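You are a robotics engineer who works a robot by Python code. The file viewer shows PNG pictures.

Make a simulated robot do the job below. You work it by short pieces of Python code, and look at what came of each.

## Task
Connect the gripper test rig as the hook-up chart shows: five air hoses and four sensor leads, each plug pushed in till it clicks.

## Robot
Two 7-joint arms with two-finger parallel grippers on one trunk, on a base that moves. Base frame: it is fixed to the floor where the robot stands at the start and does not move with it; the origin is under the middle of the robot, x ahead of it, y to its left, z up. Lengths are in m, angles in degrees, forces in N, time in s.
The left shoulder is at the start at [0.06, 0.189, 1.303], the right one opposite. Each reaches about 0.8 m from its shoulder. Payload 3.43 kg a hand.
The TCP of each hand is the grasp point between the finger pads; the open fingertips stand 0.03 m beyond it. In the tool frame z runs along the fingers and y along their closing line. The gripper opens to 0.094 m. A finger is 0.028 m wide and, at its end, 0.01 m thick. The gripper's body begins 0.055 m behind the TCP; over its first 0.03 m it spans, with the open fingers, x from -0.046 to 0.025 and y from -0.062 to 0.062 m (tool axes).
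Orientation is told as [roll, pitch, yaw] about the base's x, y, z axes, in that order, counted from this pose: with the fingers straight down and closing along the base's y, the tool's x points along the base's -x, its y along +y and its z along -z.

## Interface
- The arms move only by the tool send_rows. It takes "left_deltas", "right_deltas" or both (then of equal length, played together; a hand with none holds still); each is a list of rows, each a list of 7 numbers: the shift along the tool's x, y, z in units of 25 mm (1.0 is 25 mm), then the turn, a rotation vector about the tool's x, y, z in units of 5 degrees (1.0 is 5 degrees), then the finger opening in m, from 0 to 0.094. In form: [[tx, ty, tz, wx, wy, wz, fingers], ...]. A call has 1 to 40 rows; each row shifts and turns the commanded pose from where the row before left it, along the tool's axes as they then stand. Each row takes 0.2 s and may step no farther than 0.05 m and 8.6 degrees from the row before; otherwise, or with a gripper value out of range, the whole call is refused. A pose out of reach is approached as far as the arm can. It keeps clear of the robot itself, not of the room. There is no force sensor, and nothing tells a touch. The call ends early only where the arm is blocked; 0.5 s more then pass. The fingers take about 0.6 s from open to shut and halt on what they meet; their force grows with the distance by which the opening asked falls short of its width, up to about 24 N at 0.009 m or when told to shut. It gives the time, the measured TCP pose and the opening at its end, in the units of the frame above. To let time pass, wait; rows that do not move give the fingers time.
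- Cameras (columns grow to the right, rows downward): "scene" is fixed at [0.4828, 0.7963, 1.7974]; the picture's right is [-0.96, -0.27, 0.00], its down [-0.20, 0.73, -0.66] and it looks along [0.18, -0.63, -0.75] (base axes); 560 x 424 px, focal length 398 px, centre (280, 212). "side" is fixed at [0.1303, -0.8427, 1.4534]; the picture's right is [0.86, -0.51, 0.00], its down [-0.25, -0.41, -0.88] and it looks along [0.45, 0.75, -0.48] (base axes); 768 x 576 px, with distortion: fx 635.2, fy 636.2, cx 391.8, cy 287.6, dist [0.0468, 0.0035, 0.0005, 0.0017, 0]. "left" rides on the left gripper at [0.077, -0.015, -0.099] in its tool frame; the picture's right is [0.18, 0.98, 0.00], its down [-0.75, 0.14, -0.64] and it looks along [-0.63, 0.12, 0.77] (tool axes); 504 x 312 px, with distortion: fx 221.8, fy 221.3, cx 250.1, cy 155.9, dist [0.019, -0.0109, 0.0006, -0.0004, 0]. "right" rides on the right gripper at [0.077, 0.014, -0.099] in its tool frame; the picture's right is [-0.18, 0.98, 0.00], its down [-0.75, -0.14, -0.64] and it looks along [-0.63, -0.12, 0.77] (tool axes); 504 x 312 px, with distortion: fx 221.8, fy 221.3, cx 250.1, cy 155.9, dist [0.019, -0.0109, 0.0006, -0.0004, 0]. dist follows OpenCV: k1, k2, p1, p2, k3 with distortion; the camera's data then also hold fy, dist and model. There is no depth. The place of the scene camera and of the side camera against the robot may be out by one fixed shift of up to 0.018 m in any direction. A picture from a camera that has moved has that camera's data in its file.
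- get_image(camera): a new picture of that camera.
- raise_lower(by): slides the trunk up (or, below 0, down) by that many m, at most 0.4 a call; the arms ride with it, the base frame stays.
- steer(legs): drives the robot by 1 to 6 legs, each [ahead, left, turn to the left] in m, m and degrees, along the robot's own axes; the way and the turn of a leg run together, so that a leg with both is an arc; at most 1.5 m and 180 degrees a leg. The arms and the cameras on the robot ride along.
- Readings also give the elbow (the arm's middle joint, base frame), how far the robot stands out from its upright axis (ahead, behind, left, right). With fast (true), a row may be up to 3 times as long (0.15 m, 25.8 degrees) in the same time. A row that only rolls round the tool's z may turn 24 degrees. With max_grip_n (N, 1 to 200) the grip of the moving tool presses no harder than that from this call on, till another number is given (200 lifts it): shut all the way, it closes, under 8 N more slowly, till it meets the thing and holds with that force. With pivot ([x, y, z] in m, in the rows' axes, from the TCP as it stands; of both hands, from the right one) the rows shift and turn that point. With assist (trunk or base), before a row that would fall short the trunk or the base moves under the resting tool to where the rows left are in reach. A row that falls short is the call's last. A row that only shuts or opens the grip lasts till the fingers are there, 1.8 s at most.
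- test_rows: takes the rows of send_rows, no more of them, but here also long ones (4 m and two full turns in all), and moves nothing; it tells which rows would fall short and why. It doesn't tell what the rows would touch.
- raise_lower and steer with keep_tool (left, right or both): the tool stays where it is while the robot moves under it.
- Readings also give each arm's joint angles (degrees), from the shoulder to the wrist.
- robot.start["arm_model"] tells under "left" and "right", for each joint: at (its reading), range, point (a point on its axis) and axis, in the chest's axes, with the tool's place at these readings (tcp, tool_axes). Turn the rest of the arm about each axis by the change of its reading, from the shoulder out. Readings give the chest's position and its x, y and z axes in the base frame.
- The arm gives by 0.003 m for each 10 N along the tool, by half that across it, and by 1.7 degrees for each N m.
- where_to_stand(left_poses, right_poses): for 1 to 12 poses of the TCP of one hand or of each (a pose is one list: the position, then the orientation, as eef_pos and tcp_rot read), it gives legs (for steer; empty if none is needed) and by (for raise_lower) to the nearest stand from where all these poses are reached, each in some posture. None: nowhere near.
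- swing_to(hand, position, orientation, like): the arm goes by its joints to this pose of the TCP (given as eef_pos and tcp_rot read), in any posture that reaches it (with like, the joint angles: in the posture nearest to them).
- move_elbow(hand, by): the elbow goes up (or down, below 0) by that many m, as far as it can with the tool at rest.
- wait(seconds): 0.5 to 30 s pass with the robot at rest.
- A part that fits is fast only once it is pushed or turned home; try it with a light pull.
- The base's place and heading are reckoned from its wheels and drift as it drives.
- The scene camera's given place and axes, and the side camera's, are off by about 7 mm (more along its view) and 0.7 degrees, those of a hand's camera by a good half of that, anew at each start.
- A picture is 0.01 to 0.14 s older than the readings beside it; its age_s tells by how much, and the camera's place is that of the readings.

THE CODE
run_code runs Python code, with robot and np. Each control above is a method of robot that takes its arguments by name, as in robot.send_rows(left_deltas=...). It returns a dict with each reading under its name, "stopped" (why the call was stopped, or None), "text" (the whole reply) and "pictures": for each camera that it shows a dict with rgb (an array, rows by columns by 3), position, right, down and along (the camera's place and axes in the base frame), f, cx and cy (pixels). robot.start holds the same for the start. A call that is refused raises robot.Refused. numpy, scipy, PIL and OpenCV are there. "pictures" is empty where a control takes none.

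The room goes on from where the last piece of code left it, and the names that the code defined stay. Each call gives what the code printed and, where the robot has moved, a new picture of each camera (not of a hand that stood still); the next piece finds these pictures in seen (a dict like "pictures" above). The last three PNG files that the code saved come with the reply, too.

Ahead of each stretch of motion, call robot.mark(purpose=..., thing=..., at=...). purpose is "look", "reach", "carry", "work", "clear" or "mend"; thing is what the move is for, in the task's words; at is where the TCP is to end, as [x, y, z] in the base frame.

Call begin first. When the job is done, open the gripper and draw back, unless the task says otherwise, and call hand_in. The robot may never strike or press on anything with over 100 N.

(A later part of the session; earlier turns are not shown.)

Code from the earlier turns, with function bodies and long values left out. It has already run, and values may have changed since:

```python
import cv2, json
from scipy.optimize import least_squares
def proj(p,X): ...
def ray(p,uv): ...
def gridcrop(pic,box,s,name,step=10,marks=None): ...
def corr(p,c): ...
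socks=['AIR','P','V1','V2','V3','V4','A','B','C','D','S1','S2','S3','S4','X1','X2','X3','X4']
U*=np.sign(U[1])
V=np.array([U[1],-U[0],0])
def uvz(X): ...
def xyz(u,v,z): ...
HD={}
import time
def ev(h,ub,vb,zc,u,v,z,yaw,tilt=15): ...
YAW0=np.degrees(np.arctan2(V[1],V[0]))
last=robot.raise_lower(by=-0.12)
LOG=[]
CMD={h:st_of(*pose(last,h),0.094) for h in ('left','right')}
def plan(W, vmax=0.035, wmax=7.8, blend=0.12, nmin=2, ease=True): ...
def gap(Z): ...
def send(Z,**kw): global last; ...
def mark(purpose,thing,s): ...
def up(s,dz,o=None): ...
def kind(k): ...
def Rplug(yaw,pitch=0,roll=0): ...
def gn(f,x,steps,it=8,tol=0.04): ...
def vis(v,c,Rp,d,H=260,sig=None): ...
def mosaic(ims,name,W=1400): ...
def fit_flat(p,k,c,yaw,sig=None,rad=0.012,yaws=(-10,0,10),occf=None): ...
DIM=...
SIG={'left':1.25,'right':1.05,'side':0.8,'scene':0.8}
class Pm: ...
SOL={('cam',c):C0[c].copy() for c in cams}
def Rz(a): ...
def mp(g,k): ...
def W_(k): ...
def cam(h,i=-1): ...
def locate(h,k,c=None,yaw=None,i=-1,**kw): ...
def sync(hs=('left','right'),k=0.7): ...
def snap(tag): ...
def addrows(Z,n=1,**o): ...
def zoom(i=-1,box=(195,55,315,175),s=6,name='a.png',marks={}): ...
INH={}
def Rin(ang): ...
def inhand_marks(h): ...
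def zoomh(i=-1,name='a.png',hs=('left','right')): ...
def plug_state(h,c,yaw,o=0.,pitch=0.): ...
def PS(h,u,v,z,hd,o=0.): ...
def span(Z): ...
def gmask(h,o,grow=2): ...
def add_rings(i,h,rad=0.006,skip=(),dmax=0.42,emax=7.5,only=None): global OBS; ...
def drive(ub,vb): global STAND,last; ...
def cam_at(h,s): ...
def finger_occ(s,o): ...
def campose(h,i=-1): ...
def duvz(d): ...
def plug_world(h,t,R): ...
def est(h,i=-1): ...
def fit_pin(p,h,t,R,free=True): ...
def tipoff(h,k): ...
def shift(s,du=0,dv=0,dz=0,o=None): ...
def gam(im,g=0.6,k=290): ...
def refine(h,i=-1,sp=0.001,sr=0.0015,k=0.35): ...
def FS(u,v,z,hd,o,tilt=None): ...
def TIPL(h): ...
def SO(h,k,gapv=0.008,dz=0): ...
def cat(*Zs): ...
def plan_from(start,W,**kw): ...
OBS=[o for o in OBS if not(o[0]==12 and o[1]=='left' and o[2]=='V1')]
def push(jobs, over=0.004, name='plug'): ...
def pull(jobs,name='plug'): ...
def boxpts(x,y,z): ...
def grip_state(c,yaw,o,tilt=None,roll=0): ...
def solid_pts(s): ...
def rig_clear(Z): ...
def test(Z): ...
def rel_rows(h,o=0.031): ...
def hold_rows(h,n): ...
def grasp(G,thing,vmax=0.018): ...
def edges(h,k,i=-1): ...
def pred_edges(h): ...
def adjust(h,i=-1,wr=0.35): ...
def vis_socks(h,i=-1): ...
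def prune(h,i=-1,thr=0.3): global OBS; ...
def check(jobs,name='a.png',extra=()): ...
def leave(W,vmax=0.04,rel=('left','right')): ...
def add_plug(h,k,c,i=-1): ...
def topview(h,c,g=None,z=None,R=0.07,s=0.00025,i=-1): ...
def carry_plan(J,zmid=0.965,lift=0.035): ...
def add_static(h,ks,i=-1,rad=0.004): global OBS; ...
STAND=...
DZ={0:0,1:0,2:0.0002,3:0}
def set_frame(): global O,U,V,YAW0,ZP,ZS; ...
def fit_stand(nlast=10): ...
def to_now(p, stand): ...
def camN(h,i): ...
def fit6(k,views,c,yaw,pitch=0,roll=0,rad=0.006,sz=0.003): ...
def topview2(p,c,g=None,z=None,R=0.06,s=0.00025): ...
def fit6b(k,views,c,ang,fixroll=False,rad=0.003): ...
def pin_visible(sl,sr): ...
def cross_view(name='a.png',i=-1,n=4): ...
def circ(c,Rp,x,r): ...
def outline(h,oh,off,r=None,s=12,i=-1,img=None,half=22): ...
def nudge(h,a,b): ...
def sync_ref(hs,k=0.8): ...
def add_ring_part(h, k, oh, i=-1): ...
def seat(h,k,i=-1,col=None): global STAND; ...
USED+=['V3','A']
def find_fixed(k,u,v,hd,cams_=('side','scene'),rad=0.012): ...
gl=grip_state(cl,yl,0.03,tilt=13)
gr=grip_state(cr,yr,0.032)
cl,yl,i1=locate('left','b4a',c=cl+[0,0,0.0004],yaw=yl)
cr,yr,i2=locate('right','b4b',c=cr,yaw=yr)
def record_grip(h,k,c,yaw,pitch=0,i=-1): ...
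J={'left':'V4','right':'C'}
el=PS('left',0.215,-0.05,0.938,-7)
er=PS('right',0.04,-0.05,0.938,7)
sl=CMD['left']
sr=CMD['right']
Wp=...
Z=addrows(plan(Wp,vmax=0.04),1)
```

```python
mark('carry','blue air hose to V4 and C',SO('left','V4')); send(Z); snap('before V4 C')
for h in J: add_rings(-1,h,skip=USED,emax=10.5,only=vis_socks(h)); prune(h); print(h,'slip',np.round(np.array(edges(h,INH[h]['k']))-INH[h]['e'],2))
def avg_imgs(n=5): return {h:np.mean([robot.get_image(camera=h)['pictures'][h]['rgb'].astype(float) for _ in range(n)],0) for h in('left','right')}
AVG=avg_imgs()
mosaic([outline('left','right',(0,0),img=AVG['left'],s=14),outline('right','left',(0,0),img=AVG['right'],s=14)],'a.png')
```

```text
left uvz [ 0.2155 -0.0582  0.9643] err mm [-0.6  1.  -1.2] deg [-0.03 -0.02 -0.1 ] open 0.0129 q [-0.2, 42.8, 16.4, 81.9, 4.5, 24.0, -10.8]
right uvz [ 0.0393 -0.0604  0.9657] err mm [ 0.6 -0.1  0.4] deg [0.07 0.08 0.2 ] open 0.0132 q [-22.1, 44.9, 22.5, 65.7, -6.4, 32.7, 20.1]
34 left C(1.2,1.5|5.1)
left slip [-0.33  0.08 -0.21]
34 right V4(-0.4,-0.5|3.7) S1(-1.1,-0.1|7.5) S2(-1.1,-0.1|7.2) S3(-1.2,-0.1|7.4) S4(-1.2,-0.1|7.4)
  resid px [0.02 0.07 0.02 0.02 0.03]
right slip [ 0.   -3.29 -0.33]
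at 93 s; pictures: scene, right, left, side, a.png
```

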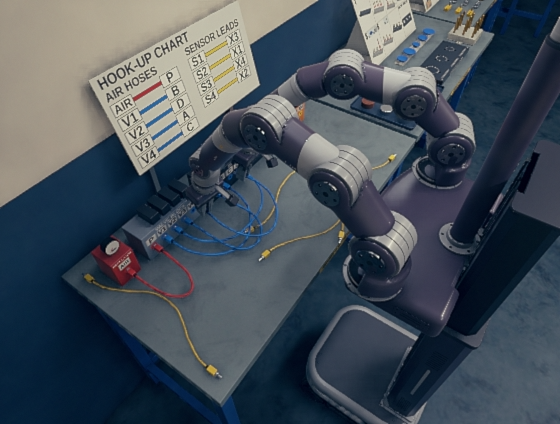

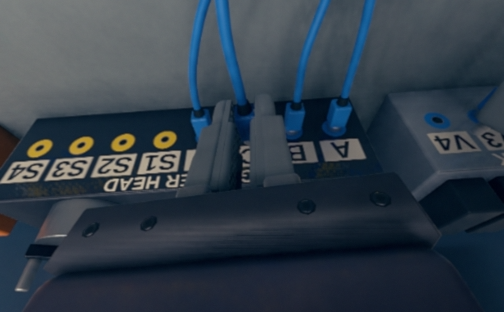

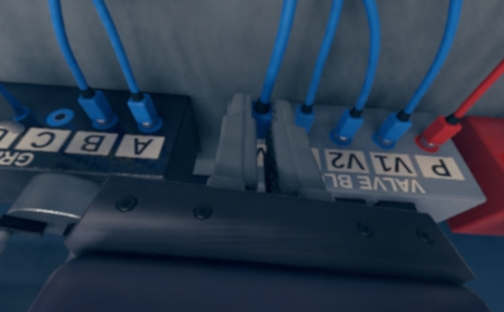

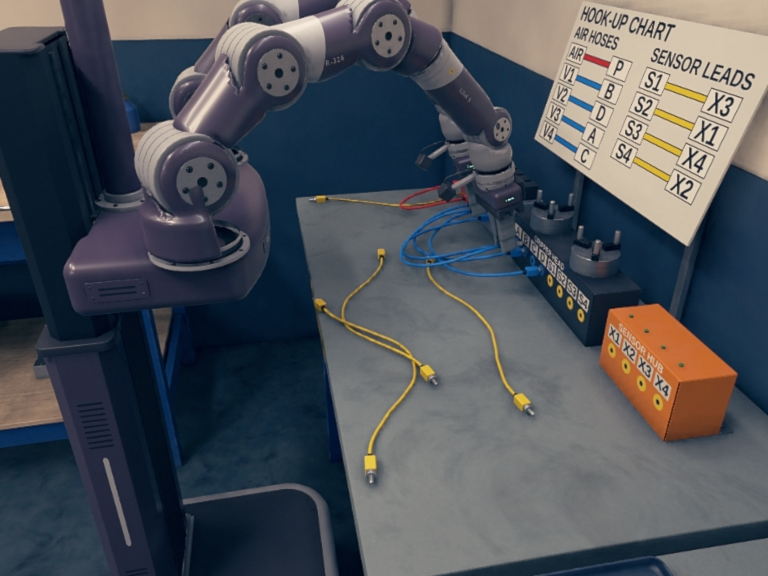

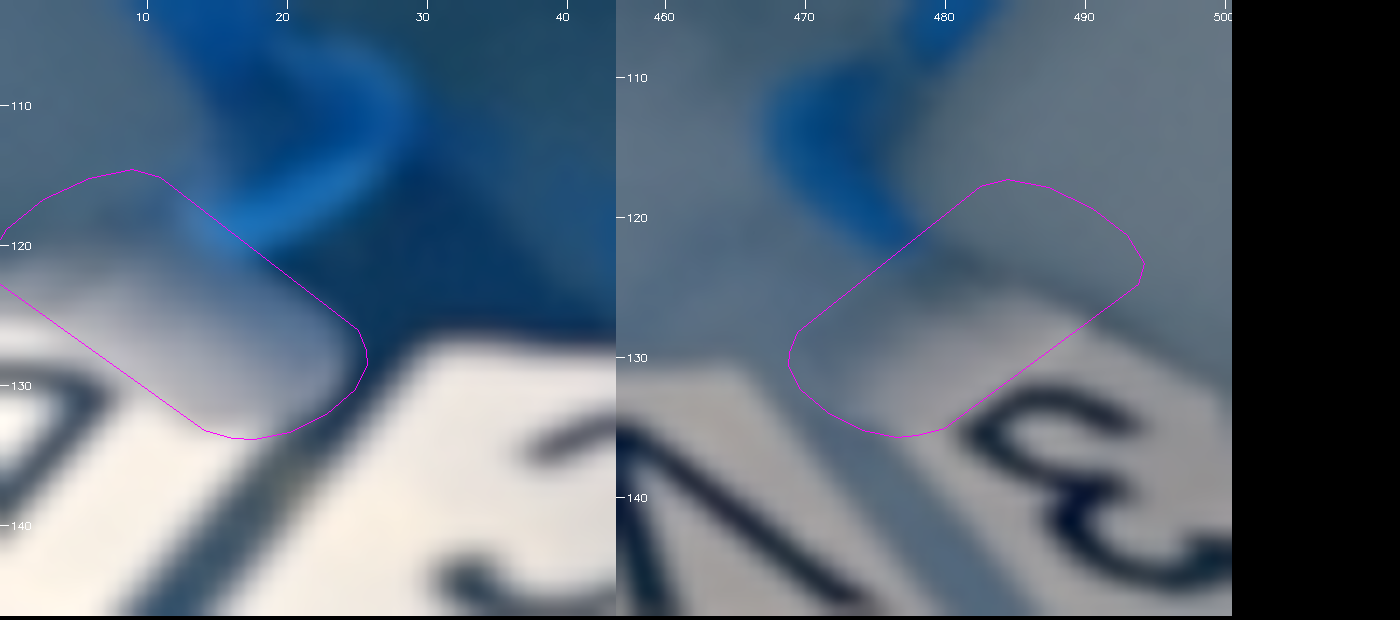

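```python
LZ=0.027; LS=0.0003
for k in socks: SOL['pt','L'+k]=np.array([0,SOL['pt',k][1],LZ])
def onpanel(k): return k in socks or k[0]=='L'
def W_(k):
    q=SOL['pt',k]; return xyz(q[1],q[0],q[2]+(ZS if onpanel(k) else ZP))
def lpatch(p,k,M,pad=0):
    c=W_('L'+k); a=np.arange(-64-pad,65+pad)*LS; b=np.arange(-44-pad,45+pad)*LS; aa,bb=np.meshgrid(a,b)
    X=c-aa.reshape(-1,1)*U-bb.reshape(-1,1)*np.array([0,0,1.]); m=proj(p,X).astype(np.float32).reshape(*aa.shape,2)
    g=cv2.remap(p['rgb'].astype(np.float32).mean(2),m[...,0],m[...,1],cv2.INTER_CUBIC); mk=cv2.remap(M.astype(np.uint8),m[...,0],m[...,1],cv2.INTER_NEAREST,borderValue=0)
    return cv2.GaussianBlur(g,(0,0),1.5),mk
LREF={}
def make_ref(k,h,i):
    global STAND
    keep=STAND; STAND=LOG[i]['stand']; set_frame(); g,mk=lpatch(refine(h,i)[0],k,gmask(h,LOG[i]['r'][h+'_opening'])); STAND=keep; set_frame(); LREF[k]=(g,mk)
    return np.dstack([(np.clip(g/g.max()*255,0,255)*(0.5+0.5*mk)).astype(np.uint8)]*3)
ims=[make_ref(*a) for a in [('P','right',6),('V1','left',5),('V2','left',5),('V3','left',17),('V4','left',17),('A','right',24),('B','right',24),('C','right',24),('D','right',18),('S1','right',18),('S2','right',24),('S3','right',34),('S4','right',34),('X2','right',4),('X3','right',4),('X4','right',4)]]
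def add_labels(i,h,thr=0.9):
    global OBS
    i=i%len(LOG); OBS=[o for o in OBS if not(o[0]==i and o[1]==h and o[2][0]=='L')]; p=refine(h,i)[0]; M=gmask(h,LOG[i]['r'][h+'_opening']); txt=[]; pad=12
    for k,(g0,m0) in LREF.items():
        dv=W_('L'+k)-p['position']; dist=np.linalg.norm(dv)
        if dist>0.3 or dv@p['along']<0.6*dist or dv@V<0.45*dist: continue
        g,mk=lpatch(p,k,M,pad); mm=(cv2.erode(mk,np.ones((13,13),np.uint8))[pad:-pad,pad:-pad]&m0).astype(np.float32)
        if mm.mean()<0.55: continue
        r=cv2.matchTemplate(g,g0,cv2.TM_CCOEFF_NORMED,mask=mm); j,ii=np.unravel_index(r.argmax(),r.shape)
        if not(0<j<2*pad and 0<ii<2*pad): continue
        sx=ii-pad+0.5*(r[j,ii-1]-r[j,ii+1])/(r[j,ii-1]-2*r[j,ii]+r[j,ii+1]); sy=j-pad+0.5*(r[j-1,ii]-r[j+1,ii])/(r[j-1,ii]-2*r[j,ii]+r[j+1,ii])
        txt.append('%s(%.1f,%.1f|%.2f)'%(k,-sx*LS*1000,-sy*LS*1000,r.max()))
        if r.max()>thr: OBS.append((i,h,'L'+k,proj(p,W_('L'+k)-sx*LS*U-[0,0,sy*LS])[0],0.35,None))
    print(i,h,'labels',' '.join(txt))
mosaic(ims,'a.png')
for h in J:
    t0_=refine(h)[1]; add_labels(-1,h); prune(h); print(duvz(refine(h)[1]-t0_))
for i in(29,30):
    add_labels(i,'left'); _,t,R=refine('left',i); print(duvz(t-campose('left',i)[0]))
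mosaic(ims+[outline('left','right',(-0.5,0.5),img=AVG['left'],s=14),outline('right','left',(0,-0.3),img=AVG['right'],s=14)],'a.png')
```

```text
34 left labels P(1.7,-0.3|0.97) V1(1.3,-0.2|0.88) V2(1.0,-0.2|0.92) A(0.5,0.2|0.96) B(0.3,0.1|0.97) C(0.3,0.1|0.91)
  resid px [0.1  0.07 0.11 0.12 0.03 0.09]
[-0.7  0.6 -0.5]
34 right labels V4(-0.3,0.0|0.93) A(0.1,0.3|0.97) S1(-0.1,0.0|0.99) S2(0.1,0.0|0.99) S3(-0.0,0.0|1.00) S4(0.0,0.0|1.00)
  resid px [0.09 0.06 0.01 0.02 0.04 0.17 0.17 0.1  0.03 0.01 0.  ]
[-0.  -0.1 -0. ]
29 left labels A(0.2,0.0|0.88)
[-0.2  0.5 -0.8]
30 left labels P(1.4,0.1|0.99) V1(0.9,0.1|0.90) V4(-0.1,0.2|0.98) A(0.0,0.6|0.22)
[ 0.2  0.1 -1.9]
at 93 s; pictures: a.png
```

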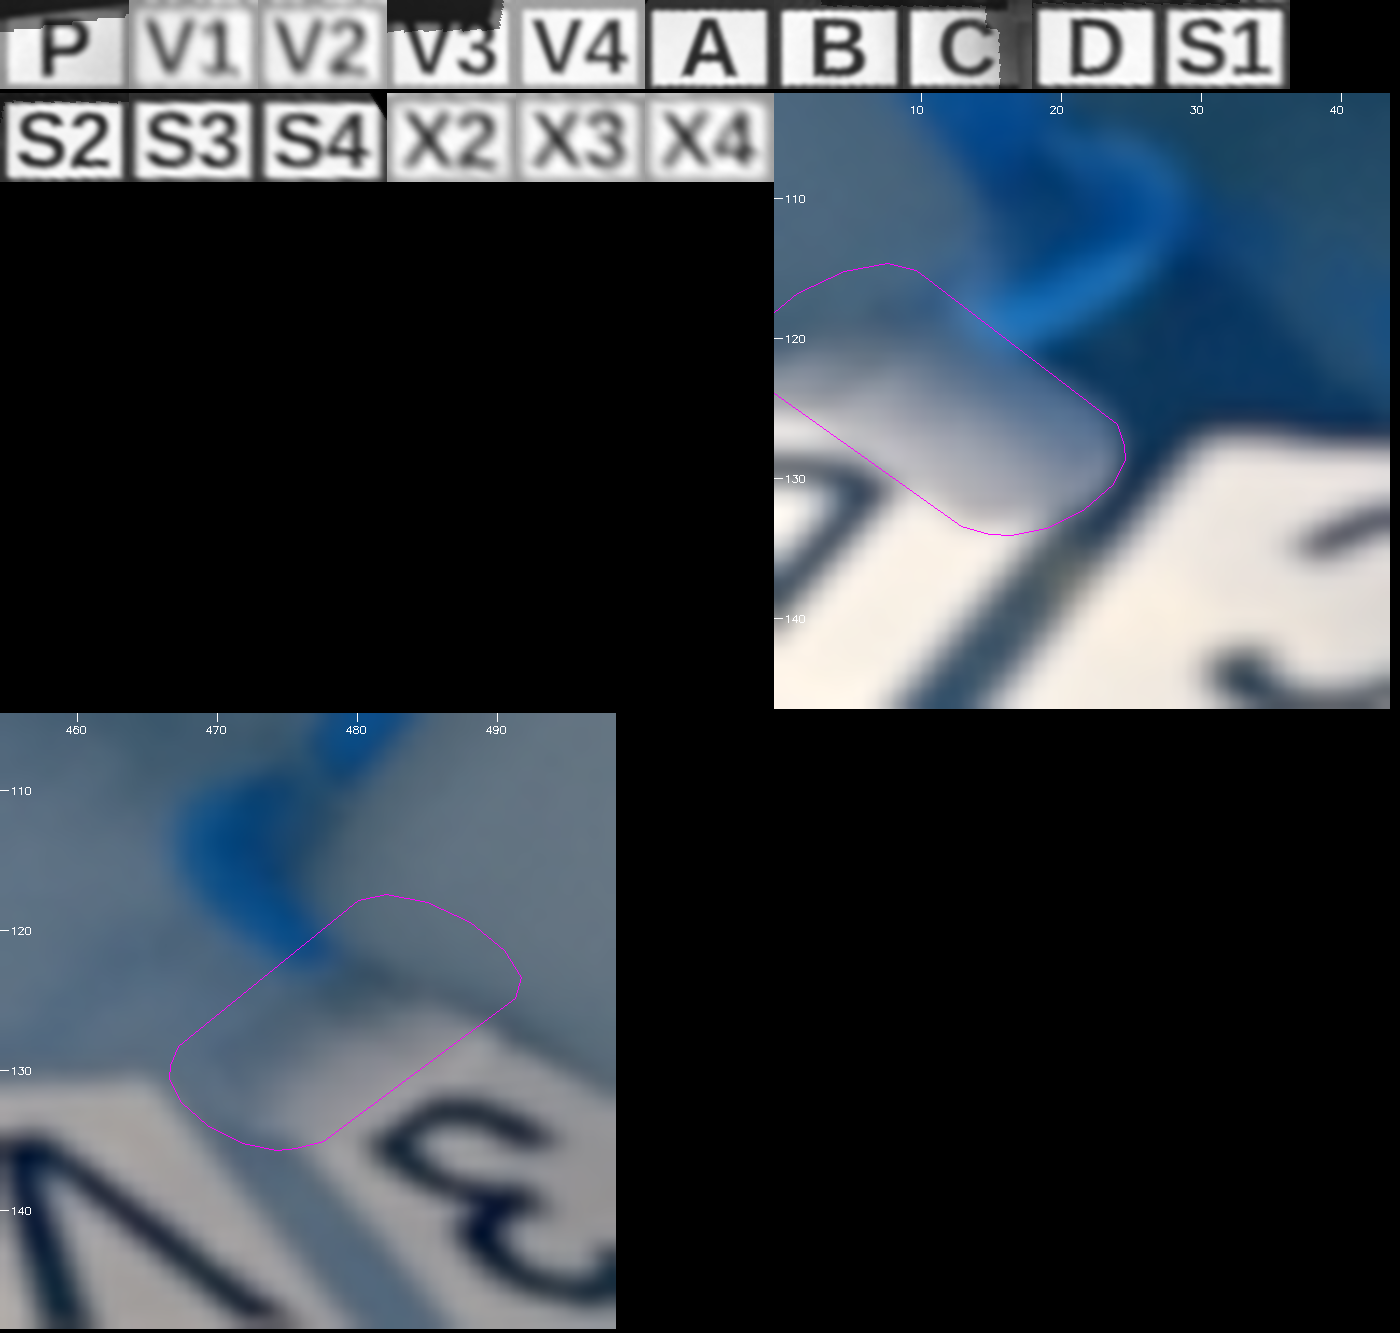

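```python
nudge('right',-0.5,0.4); nudge('left',-0.4,0.5); sync_ref(J)
def check(jobs,name='a.png',extra=()):
    out={}; ims=[]
    for h,k in jobs.items():
        add_rings(-1,h,skip=USED+list(jobs.values())+list(extra),emax=10.5,only=vis_socks(h)); add_labels(-1,h); prune(h); out[h]=tipoff(h,k)
        e=edges(h,INH[h]['k']); print('  slip px',np.round(np.array(e)-INH[h]['e'],2)[[0,2]])
        bx=(235,90,285,165) if h=='left' else (220,90,270,165)
        ims+=[gridcrop(gam(LOG[i]['pics'][h]['rgb']),bx,5,None,10,inhand_marks(h)) for i in(-2,-1)]
    mosaic(ims,name,1000); return out
Wp={h:[SO(h,J[h],0.014,0.02),SO(h,J[h])] for h in J}; Z=addrows(plan(Wp,vmax=0.02),1); print('gap',gap(Z),rig_clear(Z))
send(Z); snap('standoff V4 C'); oo=check(J)
```

```text
gap 0.048021598231986685 {'left': (0.0242, 0.0392), 'right': (0.0256, 0.0391)}
left uvz [ 0.215  -0.0469  0.9332] err mm [ 0.1 -1.3  3.4] deg [-0.03 -0.22 -0.3 ] open 0.0129 q [-1.1, 48.7, 16.3, 77.4, -0.2, 22.6, 1.1]
right uvz [ 0.0394 -0.0472  0.93  ] err mm [-0.6 -0.5  0.3] deg [ 0.47 -0.02 -0.2 ] open 0.0132 q [-22.4, 52.8, 21.2, 59.3, -10.2, 33.6, 30.1]
35 left 
35 left labels A(-0.3,-0.4|0.97) B(-0.3,-0.4|0.97)
left tip-V4 [-0.  -9.4  0.9] axis [-0.1 -0.2] vs cmd [ 0.1 -1.3  1. ]
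  slip px [ 0.01 -0.01]
35 right S1(-1.7,-0.2|8.9) S2(-1.9,-0.1|8.7) S3(-2.2,-0.0|8.8) S4(-2.4,-0.0|8.7)
35 right labels S3(0.1,-0.1|0.99) S4(0.1,-0.0|0.99)
  resid px [0.03 0.04 0.09 0.   0.07 0.03]
right tip-C [ 0.6 -7.8  0.6] axis [0.1  0.02] vs cmd [0.7 0.2 0.6]
  slip px [ 0.11 -0.01]
at 95 s; pictures: scene, right, left, side, a.png
```

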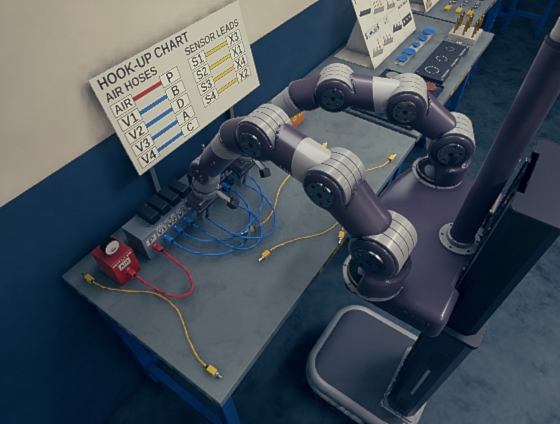

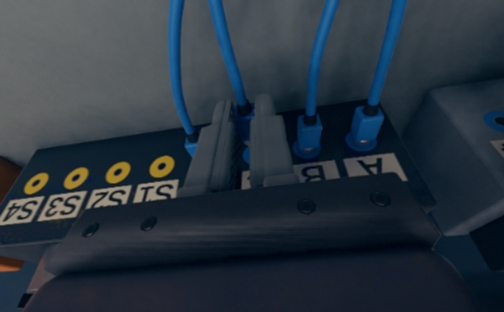

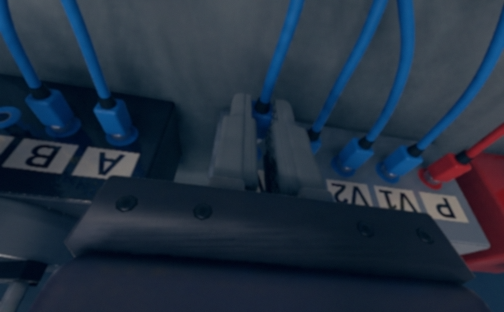

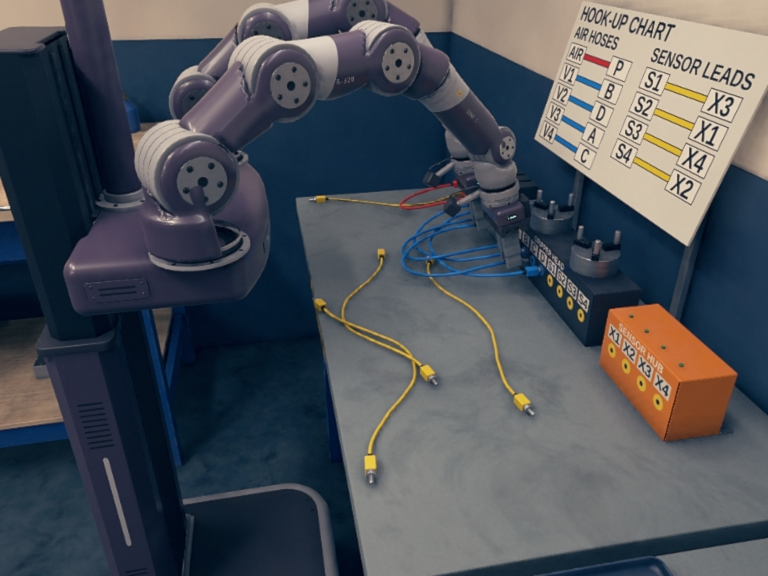

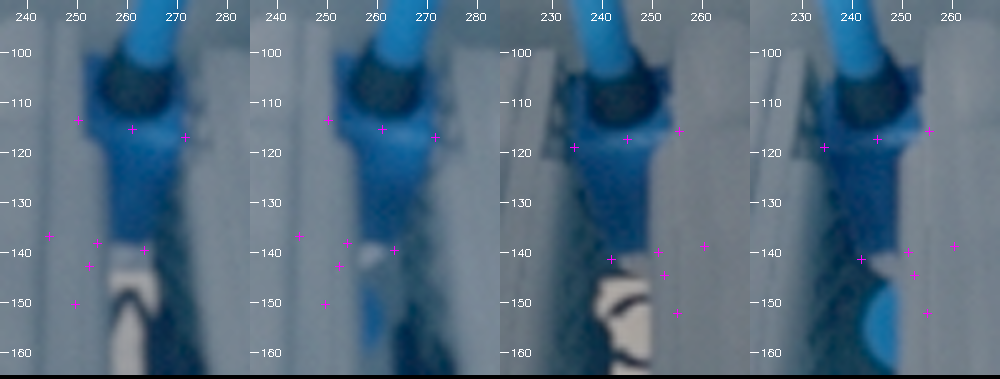

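```python
def add_labels(i,h,thr=0.9,fr=0.3):
    global OBS
    i=i%len(LOG); OBS=[o for o in OBS if not(o[0]==i and o[1]==h and o[2][0]=='L')]; p=refine(h,i)[0]; M=gmask(h,LOG[i]['r'][h+'_opening'],1); txt=[]; pad=12
    for k,(g0,m0) in LREF.items():
        dv=W_('L'+k)-p['position']; dist=np.linalg.norm(dv)
        if dist>0.3 or dv@p['along']<0.6*dist or dv@V<0.45*dist: continue
        g,mk=lpatch(p,k,M,pad); mm=(cv2.erode(mk,np.ones((9,9),np.uint8))[pad:-pad,pad:-pad]&m0).astype(np.float32)
        if mm.mean()<fr: continue
        r=cv2.matchTemplate(g,g0,cv2.TM_CCOEFF_NORMED,mask=mm); j,ii=np.unravel_index(r.argmax(),r.shape)
        if not(0<j<2*pad and 0<ii<2*pad): continue
        sx=ii-pad+0.5*(r[j,ii-1]-r[j,ii+1])/(r[j,ii-1]-2*r[j,ii]+r[j,ii+1]); sy=j-pad+0.5*(r[j-1,ii]-r[j+1,ii])/(r[j-1,ii]-2*r[j,ii]+r[j+1,ii])
        txt.append('%s(%.1f,%.1f|%.2f)'%(k,-sx*LS*1000,-sy*LS*1000,r.max()))
        if r.max()>thr: OBS.append((i,h,'L'+k,proj(p,W_('L'+k)-sx*LS*U-[0,0,sy*LS])[0],0.35 if mm.mean()>0.55 else 0.5,None))
    print(i,h,'labels',' '.join(txt))
o_old=oo; oo=check(J)
if max(np.abs(oo[h]-o_old[h]).max() for h in J)<0.0015:
    push({h:(J[h],oo[h]) for h in J},over=0.005,name='blue air hose plugs'); oo=check(J)
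```

```text
35 left 
35 left labels P(0.8,-0.9|0.97) V1(0.4,-0.9|0.91) V2(0.2,-0.9|0.91) A(-0.3,-0.4|0.97) B(-0.3,-0.4|0.97)
  resid px [0.05 0.03 0.05 0.03 0.02]
left tip-V4 [-0.1 -9.1  0.9] axis [-0.21 -0.2 ] vs cmd [ 0.1 -1.   1. ]
  slip px [ 0.01 -0.01]
35 right S1(-1.7,-0.2|8.9) S2(-1.9,-0.1|8.7) S3(-2.2,-0.0|8.8) S4(-2.4,-0.0|8.7)
35 right labels A(0.1,0.0|0.98) S1(-0.1,-0.1|0.99) S2(0.1,-0.0|0.99) S3(0.1,-0.1|0.99) S4(0.1,-0.0|0.99)
  resid px [0.03 0.04 0.09 0.01 0.03 0.04 0.06 0.09 0.04]
right tip-C [ 0.5 -7.6  0.4] axis [0.06 0.03] vs cmd [0.6 0.4 0.4]
  slip px [ 0.11 -0.01]
left uvz [ 0.2146 -0.0255  0.9306] err mm [-0.4 -1.3  1.7] deg [-0.13 -0.32 -0.3 ] open 0.0129 q [-1.0, 53.3, 13.7, 71.4, 0.1, 26.8, 0.6]
right uvz [ 0.0395 -0.0278  0.9298] err mm [ 0.1 -1.   0.5] deg [ 0.47 -0.22 -0.1 ] open 0.0132 q [-21.4, 57.9, 17.8, 53.7, -8.5, 37.5, 27.2]
36 left 
36 left labels P(0.7,0.1|0.97) V1(0.2,0.2|0.93) V2(-0.1,0.3|0.88) A(-0.5,1.0|0.99) B(-0.5,1.0|0.94)
  resid px [0.04 0.04 0.06 0.03]
left tip-V4 [ 0.2 11.4 -0.5] axis [-0.36 -0.38] vs cmd [ 0.5 -1.8  0.7]
  slip px [0.09 0.11]
36 right S1(0.0,1.4|8.5) S2(0.3,1.6|8.0) S3(0.5,1.7|7.6)
36 right labels A(0.8,-0.1|0.99) B(0.6,-0.1|0.96) S1(-0.0,-0.0|0.99) S2(0.1,0.1|0.99) S3(0.1,0.1|0.99) S4(0.3,0.2|0.99)
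  resid px [0.12 0.02 0.03 0.02 0.11 0.07 0.09 0.06 0.04]
right tip-C [-0.  11.1 -0.3] axis [ 0.25 -0.22] vs cmd [ 0.4 -0.6  0.3]
  slip px [0.11 0.09]
at 97 s; pictures: scene, right, left, side, a.png
```

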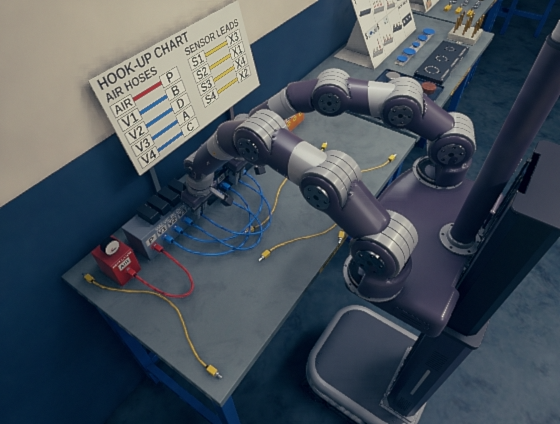

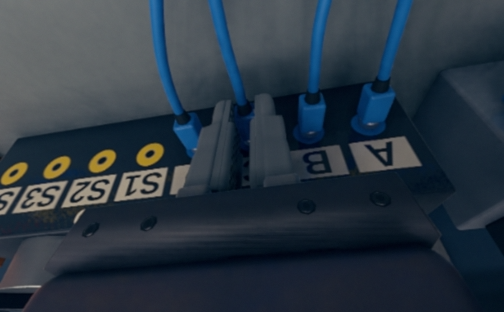

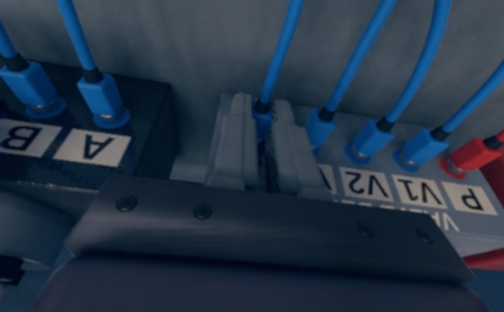

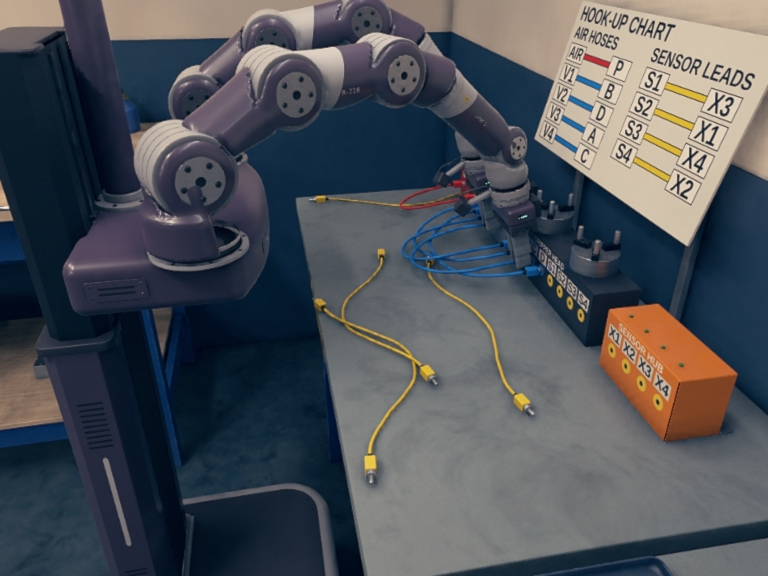

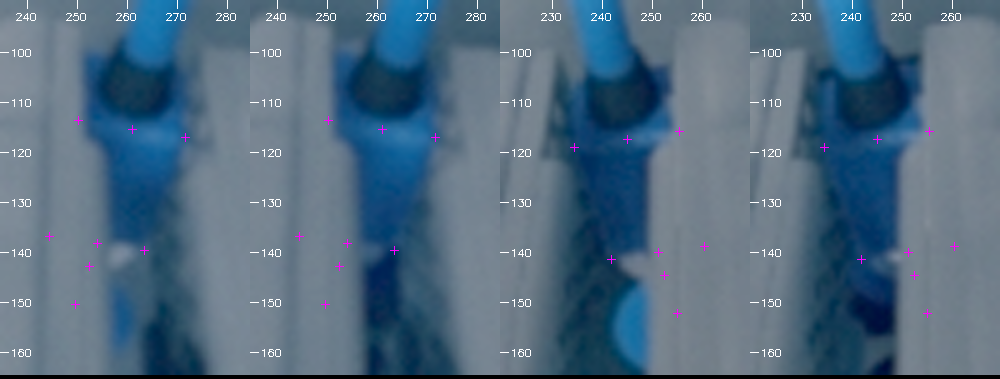

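```python
pull(J,'blue air hose plugs'); oo=check(J); USED+=['V4','C']
sd=np.mean([robot.get_image(camera='side')['pictures']['side']['rgb'].astype(float) for _ in range(5)],0).astype(np.uint8)
mosaic([gridcrop(sd,(325,305,365,345),11,None,10),gridcrop(sd,(390,335,430,375),11,None,10),gridcrop(LOG[27]['pics']['right']['rgb'],(340,90,400,170),6,None,10),gridcrop(LOG[33]['pics']['left']['rgb'],(330,0,400,70),6,None,10),gridcrop(LOG[27]['pics']['right']['rgb'],(120,0,210,60),6,None,10),gridcrop(LOG[2]['pics']['left']['rgb'],(305,0,365,70),6,None,10)],'b.png')
```

```text
left uvz [ 0.2152 -0.0286  0.9316] err mm [0.3 1.6 2.7] deg [-0.23  0.28 -0.1 ] open 0.0137 q [-1.0, 51.6, 14.8, 73.4, -0.3, 24.6, 0.9]
right uvz [ 0.0388 -0.0304  0.9299] err mm [-0.7  2.4  0.6] deg [0.37 0.48 0.1 ] open 0.0136 q [-21.6, 55.6, 19.4, 56.1, -9.2, 35.0, 28.3]
37 left 
37 left labels P(3.0,-0.3|0.98) V1(2.0,-0.3|0.92) V2(1.3,-0.2|0.88) A(-1.1,0.3|0.98) B(-1.3,0.3|0.92)
  resid px [0.07 0.08 0.07 0.04]
left tip-V4 [ 0.3  9.4 -0.6] axis [-0.43  0.33] vs cmd [0.5 1.8 0.1]
  slip px [1.78 1.32]
37 right S1(-0.4,-1.1|8.5) S2(-0.4,-1.0|8.2) S3(-0.4,-0.9|7.8) S4(-0.3,-0.8|7.9)
37 right labels A(0.3,-0.1|0.99) B(0.3,-0.1|0.97) S1(-0.1,-0.0|0.99) S2(0.1,0.0|0.99) S3(0.1,0.0|0.99) S4(0.2,0.2|0.99)
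  resid px [0.06 0.03 0.06 0.01 0.   0.07 0.07 0.08 0.06 0.05]
right tip-C [-0.1  8.6 -0.2] axis [0.18 0.43] vs cmd [ 0.2  2.5 -0.1]
  slip px [2.66 1.89]
at 98 s; pictures: scene, side, a.png, b.png
```

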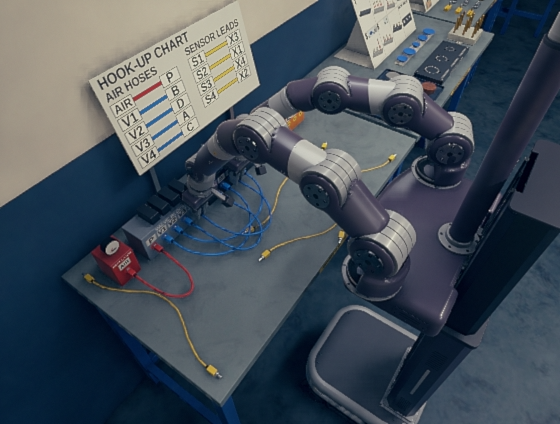

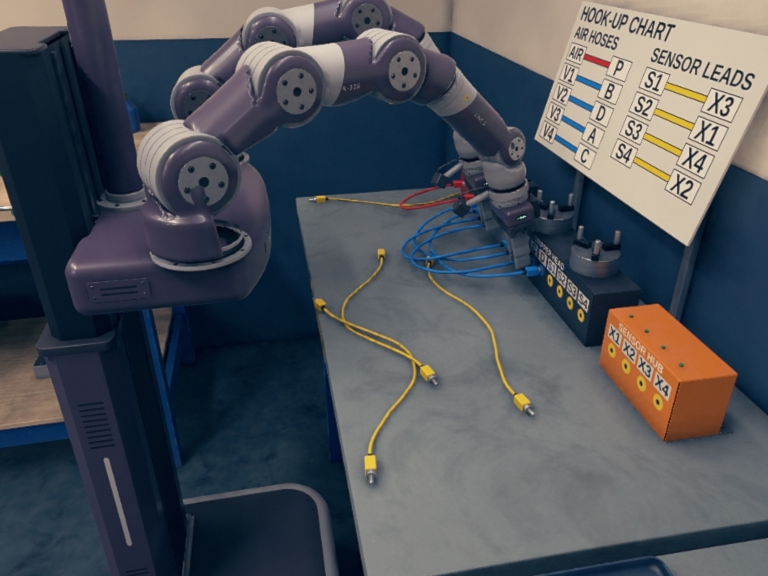

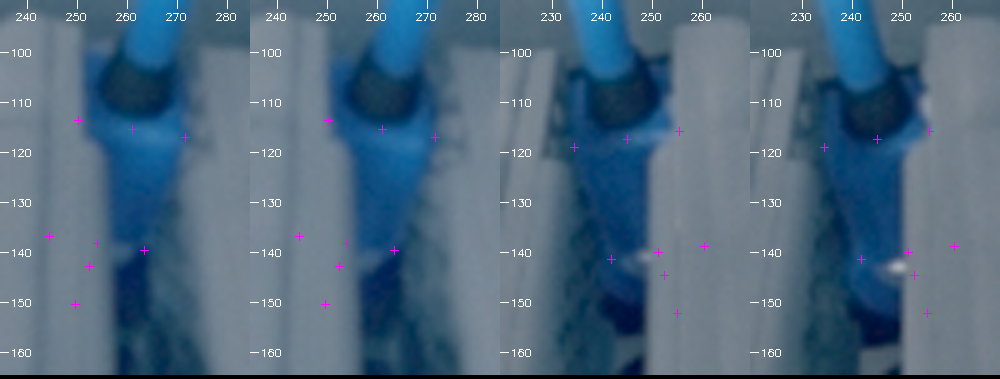

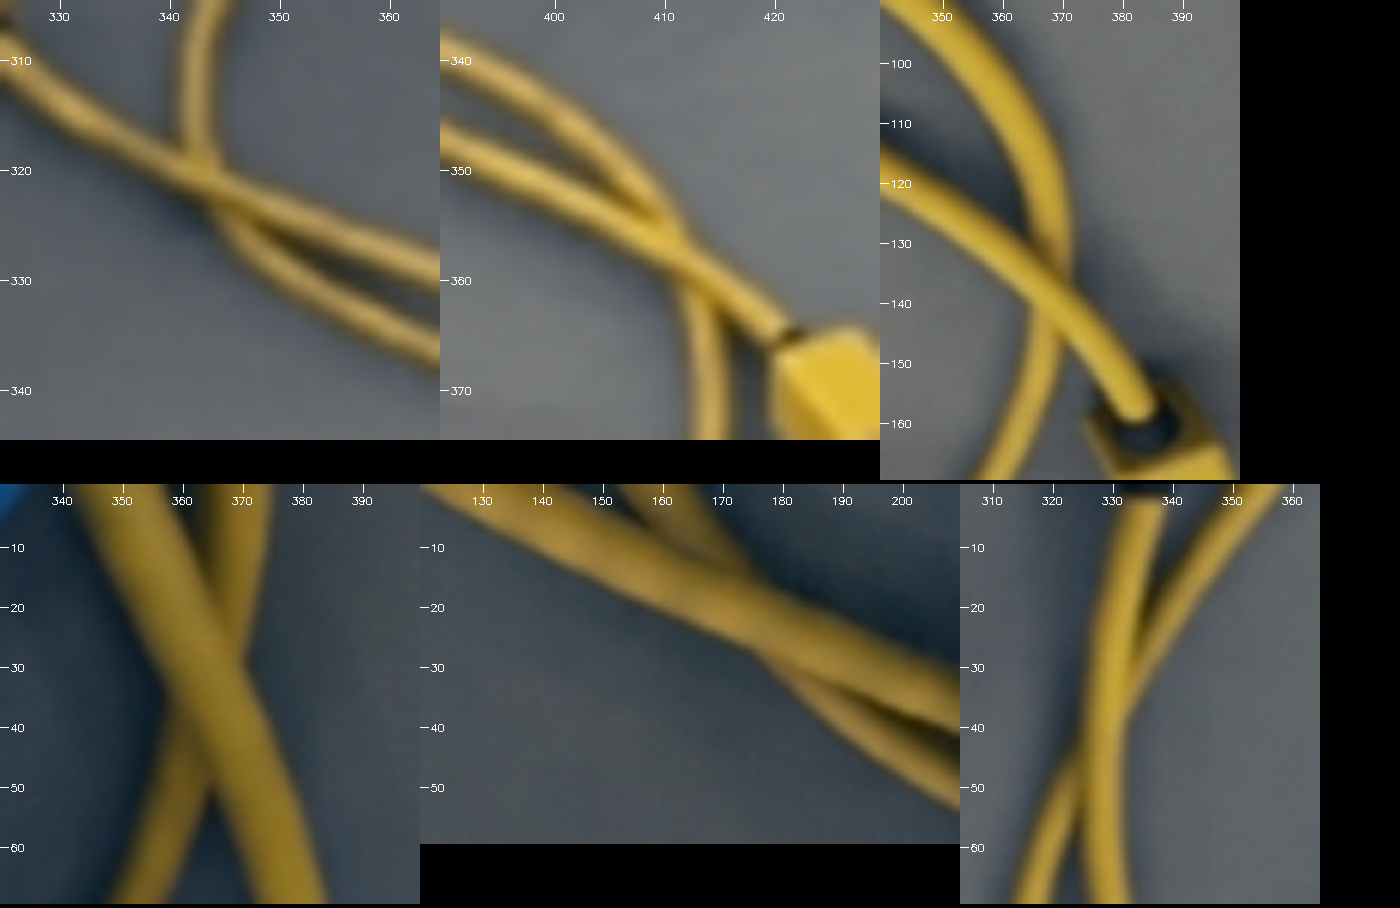

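```python
zc=last['chest position'][2]
for ub,vb in [(-0.08,-0.645),(-0.055,-0.64),(-0.04,-0.635)]:
    print(ub,vb,end=': ')
    for h,nm,u,v,z,y in [('left','S4',-.16,-.027,.932,0),('left','y4a',.535,-.34,.893,177),('left','y4a+',.535,-.34,.95,177),('left','y3a',.012,-.40,.893,109),('right','y3b',-.38,-.38,.893,-92),('right','y1b',-.47,-.19,.9,-90),('right','y2b',-.22,-.365,.893,-90),('left','y2a',.19,-.26,.893,88)]:
        print(nm,ev(h,ub,vb,zc,u,v,z,y),end=' ')
    print()
SOL['pt','y1b'][:]; cy1b,yy1b=find_fixed('y1b',-0.305,-0.152,-79,('side',))
```

```text
-0.08 -0.645: S4 52/32 y4a 53/62 y4a+ 57/65 y3a 9/135 y3b 25/142 y1b 24/94 y2b 14/137 y2a 15/119 
-0.055 -0.64: S4 58/22 y4a 48/71 y4a+ 53/74 y3a 10/132 y3b 25/141 y1b 23/93 y2b 17/139 y2a 16/120 
-0.04 -0.635: S4 62/13 y4a 45/76 y4a+ 50/79 y3a 11/131 y3b 26/141 y1b 23/92 y2b 18/141 y2a 15/121 
y1b side [-0.3034 -0.1518  0.8643] -77 9.0
at 98 s; pictures: none, as the robot has not moved
```

```python
du=uvz(list(last['robot x, y, heading'][:2])+[0])[0]+0.075
gr=grip_state(cy1b,YAW0-79,0.032); wl=FS(0.07,-0.185,ZP+0.075,70,0.032)
Z=leave({'left':[shift(wl,du)],'right':[shift(gr,du,0,0.06)]}); test(Z)
mark('reach','yellow sensor lead plug',gr); send(Z,max_grip_n=200); snap('left b4')
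drive(-0.075,-0.64)
ims=add_rings(-1,'right',skip=USED,emax=10.5,rad=0.008); add_labels(-1,'left'); 
cr,yr,i2=locate('right','y1b',c=cy1b); mosaic([i2]+ims,'a.png'); print(uvz(W_('y1b')))
```

```text
rows 15 gap 0.052 rig/table {'left': (0.0088, 0.0383), 'right': (0.0117, 0.0387)} every row is in reach
left uvz [ 0.1688 -0.1906  0.9697] err mm [-1.3 -2.   2.7] deg [-0.13 -0.1   0.1 ] open 0.0321 q [-16.1, 23.3, 33.8, 93.8, -29.8, 31.4, 111.8]
right uvz [-0.1861 -0.1542  0.9545] err mm [-3.  -0.4  2.5] deg [ 0.17 -0.1   0.1 ] open 0.0324 q [-3.0, 26.2, 39.7, 81.1, -27.4, 33.7, 105.1]
leg [-0.006215253572637726, -0.11002542118951175, 0.0]
stopped None [-0.0804 -0.6393  0.    ] [0.2513, 0.0448, -18.5]
39 right X2(0.9,-0.7|4.6) X3(0.9,-0.5|4.4) X4(0.9,-0.3|4.7)
39 left labels A(0.8,0.5|0.97) B(0.6,0.6|0.98)
right y1b [-0.3028 -0.1528  0.8643] head -79.0 rms 9.2
[-0.3037 -0.1519  0.8643]
at 104 s; pictures: scene, right, left, side, a.png
```

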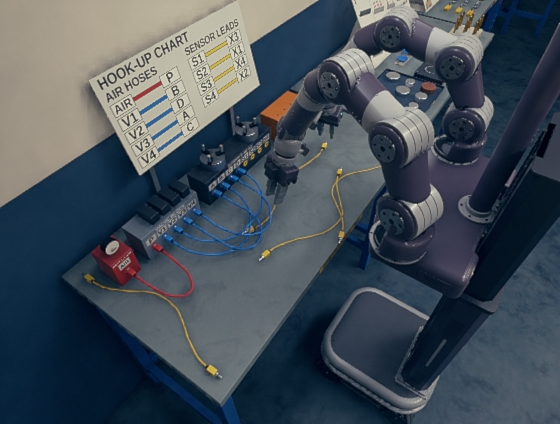

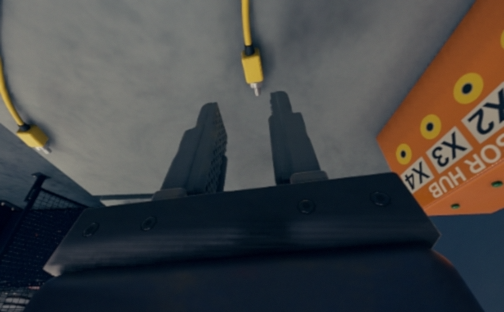

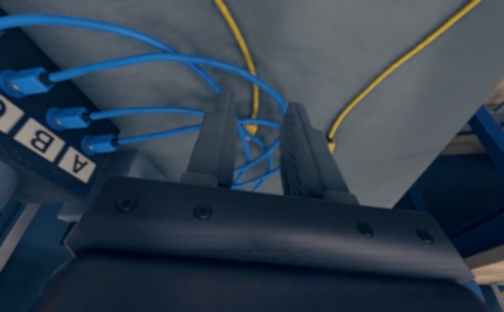

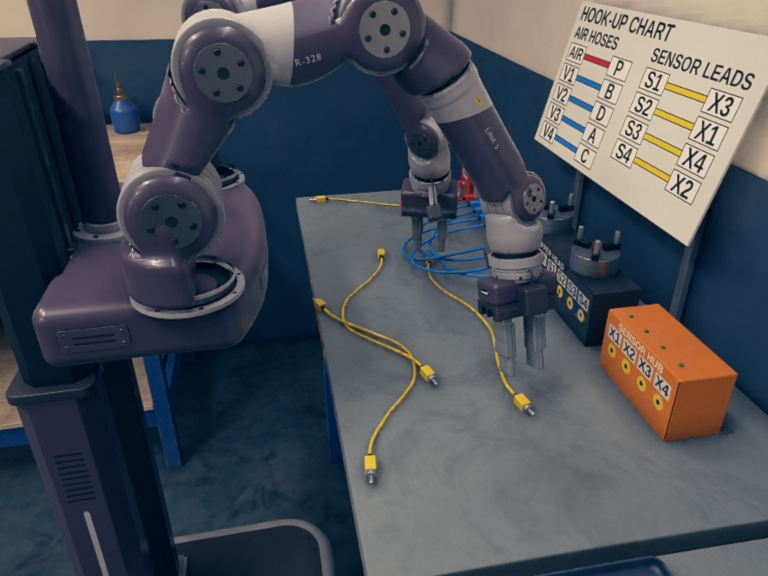

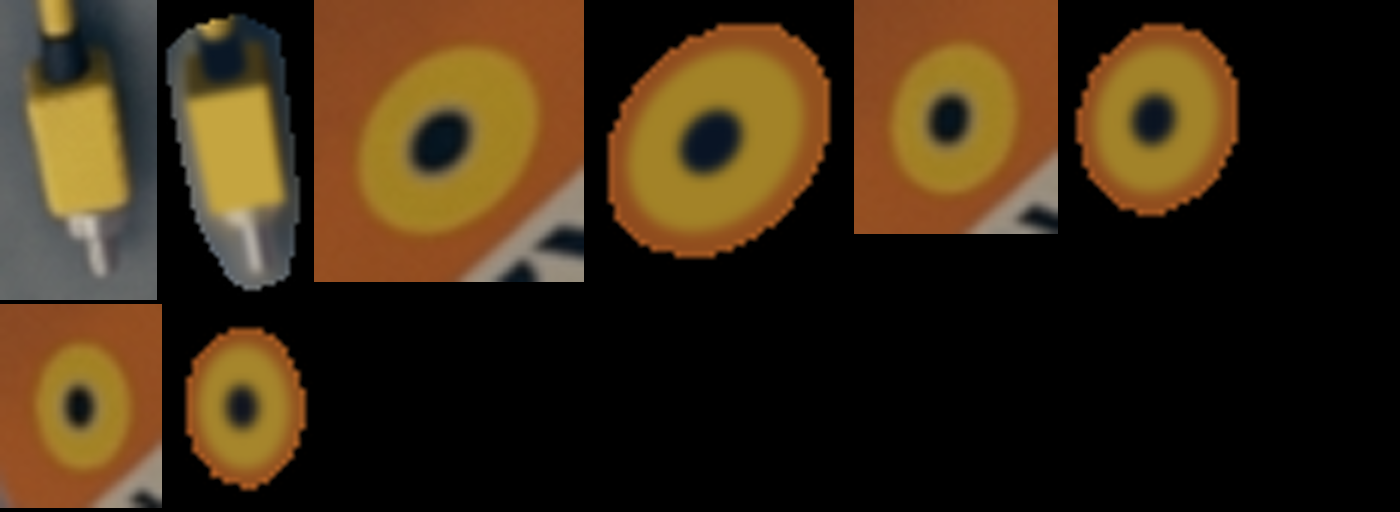

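```python
def fit_stand(nlast=10):
    ims_=sorted({(o[0],o[1]) for o in OBS if o[1] in('left','right') and LOG[o[0]]['stand']==STAND})[-nlast:]; st0=np.r_[SOL['stand',STAND-1],DZ[STAND-1]]; set_frame()
    G={ih:[o for o in OBS if (o[0],o[1])==ih] for ih in ims_}; XM={ih:np.array([SOL['pt',o[2]]+[0,0,SOL['z'][int(onpanel(o[2]))]] for o in G[ih]]) for ih in ims_}
    def f(x):
        r=[(x[:4]-st0)/[.006,.006,.005,.001]]
        for n,ih in enumerate(ims_):
            e=x[4+6*n:10+6*n]; X=XM[ih]@Rz(x[2]).T+[x[0],x[1],-x[3]]
            q=((proj(corr(LOG[ih[0]]['pics'][ih[1]],SOL['cam',ih[1]]+e),X)-np.array([o[3] for o in G[ih]]))/np.array([o[4] for o in G[ih]])[:,None]).ravel()
            r+=[q/(1+(q/2.5)**2)**.25,e[:3]/.0009,e[3:]/.0015]
        return np.concatenate(r)
    s=least_squares(f,np.r_[SOL['stand',STAND],DZ[STAND],np.zeros(6*len(ims_))],x_scale=1e-3,max_nfev=12); d=s.x[:3]-SOL['stand',STAND]; SOL['stand',STAND]=s.x[:3]; DZ[STAND]=s.x[3]; set_frame()
    print('stand moved',(d[:2]*1000).round(1),np.degrees(d[2]).round(2),'dz %.1f'%(DZ[STAND]*1000),'cost %.1f/%d'%(s.cost,len(s.fun)))
add_plug('right','y1b',cr); fit_stand()
def fit_dims(items):
    ks=['L','W','H','rc','lc','rp','lp','rb','lb']; d=DIM[kind(items[0][0])]; Vs=[]; zt=ZP-0.0065
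    for k,h,i,c in items:
        p=camN(h,i); c,y,e,v=fit_flat(p,k,c,YAW0+HD[k],SIG[h],rad=0.006); Vs.append((v,c,y))
    def one(n,x,dd):
        v,c,y=Vs[n]; o,w=ray(v.p,proj(v.p,c+[x[0],x[1],0])[0]); return o+w*(zt+dd['H']/2-o[2])/w[2],Rplug(y+x[2])
    def f(x):
        dd=dict(d,**dict(zip(ks,x[:9]))); return np.concatenate([Vs[n][0].res(*one(n,x[9+3*n:12+3*n],dd),dd) for n in range(len(Vs))])
    x,r,H=gn(f,[d[a] for a in ks]+[0]*3*len(Vs),[.0002]*9+[.0002,.0002,1]*len(Vs),6); dd=dict(d,**dict(zip(ks,x[:9]))); print({a:round(dd[a]*1000,1) for a in ks},np.sqrt((r**2).mean()))
    return [vis(Vs[n][0],*one(n,x[9+3*n:12+3*n],dd),dd,170) for n in range(len(Vs))]
t0=time.time()
i1=fit_dims([('y1b','right',22,W_('y1b')),('y1b','right',39,W_('y1b')),('y3b','right',33,xyz(-0.38,-0.381,ZP)),('y2b','right',16,W_('y2b'))])
i2=fit_dims([('b4b','right',3,W_('b4b')),('b2b','right',21,W_('b2b')),('b1b','right',15,W_('b1b'))])
mosaic(i1+i2,'a.png'); print(time.time()-t0)
```

```text
stand moved [-0.4  1. ] 0.1 dz 1.3 cost 1.3/28
{'L': np.float64(22.4), 'W': np.float64(12.8), 'H': np.float64(12.0), 'rc': np.float64(5.4), 'lc': np.float64(6.7), 'rp': np.float64(1.8), 'lp': np.float64(11.2), 'rb': np.float64(3.2), 'lb': np.float64(7.5)} 10.195957096798105
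{'L': np.float64(22.6), 'W': np.float64(12.1), 'H': np.float64(12.8), 'rc': np.float64(6.5), 'lc': np.float64(4.9), 'rp': np.float64(4.4), 'lp': np.float64(10.4), 'rb': np.float64(3.3), 'lb': np.float64(6.6)} 9.881486331367208
83.5586953163147
at 104 s; pictures: a.png
```

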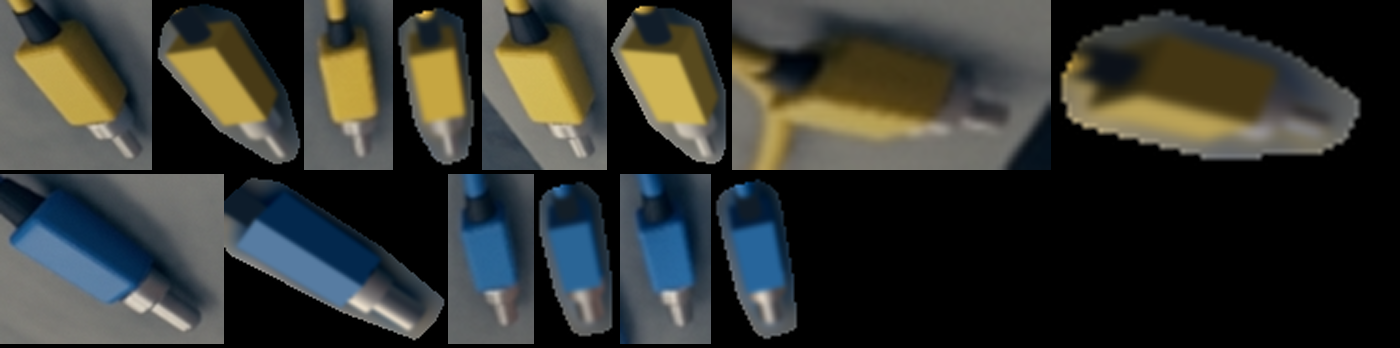

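```python
DIM['y'].update(W=.0138,H=.0138,rc=.0055,lc=.0058,rp=.003,lp=.012,rb=.0035,lb=.007); YZ=0.0004
cr,yr,i2=locate('right','y1b',c=np.r_[cr[:2],ZP+YZ],yaw=yr)
grasp({'right':up(grip_state(cr,yr,0.03),-YZ)},'yellow sensor lead plug')
record_grip('right','y1b',cr,yr); adjust('right'); zoomh(hs=('right',))
```

```text
right y1b [-0.303  -0.1526  0.8649] head -79.8 rms 8.5
gap 0.087 {'right': (0.1057, 0.0013)}
left uvz [ 0.0582 -0.1948  0.9684] err mm [ 1.2  0.6 -0.1] deg [-0.06 -0.11  0.13] open 0.0321 q [-16.0, 23.3, 33.9, 93.8, -29.9, 31.3, 111.8]
right uvz [-0.2915 -0.152   0.8942] err mm [1.2 2.5 2. ] deg [0.11 0.1  0.  ] open 0.0129 q [-3.7, 35.6, 41.9, 74.1, -31.0, 30.2, 110.8]
right y1b plug in tool mm [-3.6 -0.9 29.7] axis angle 15.04 yaw off 0.0 est-cmd [1.7 1.5 0.9]
right edges [105.01, 119.79, 141.86] rear/front shift 3.08 2.86 adjust mm 0.35 [-4.   0.  29.5]
at 106 s; pictures: scene, right, side, a.png
```

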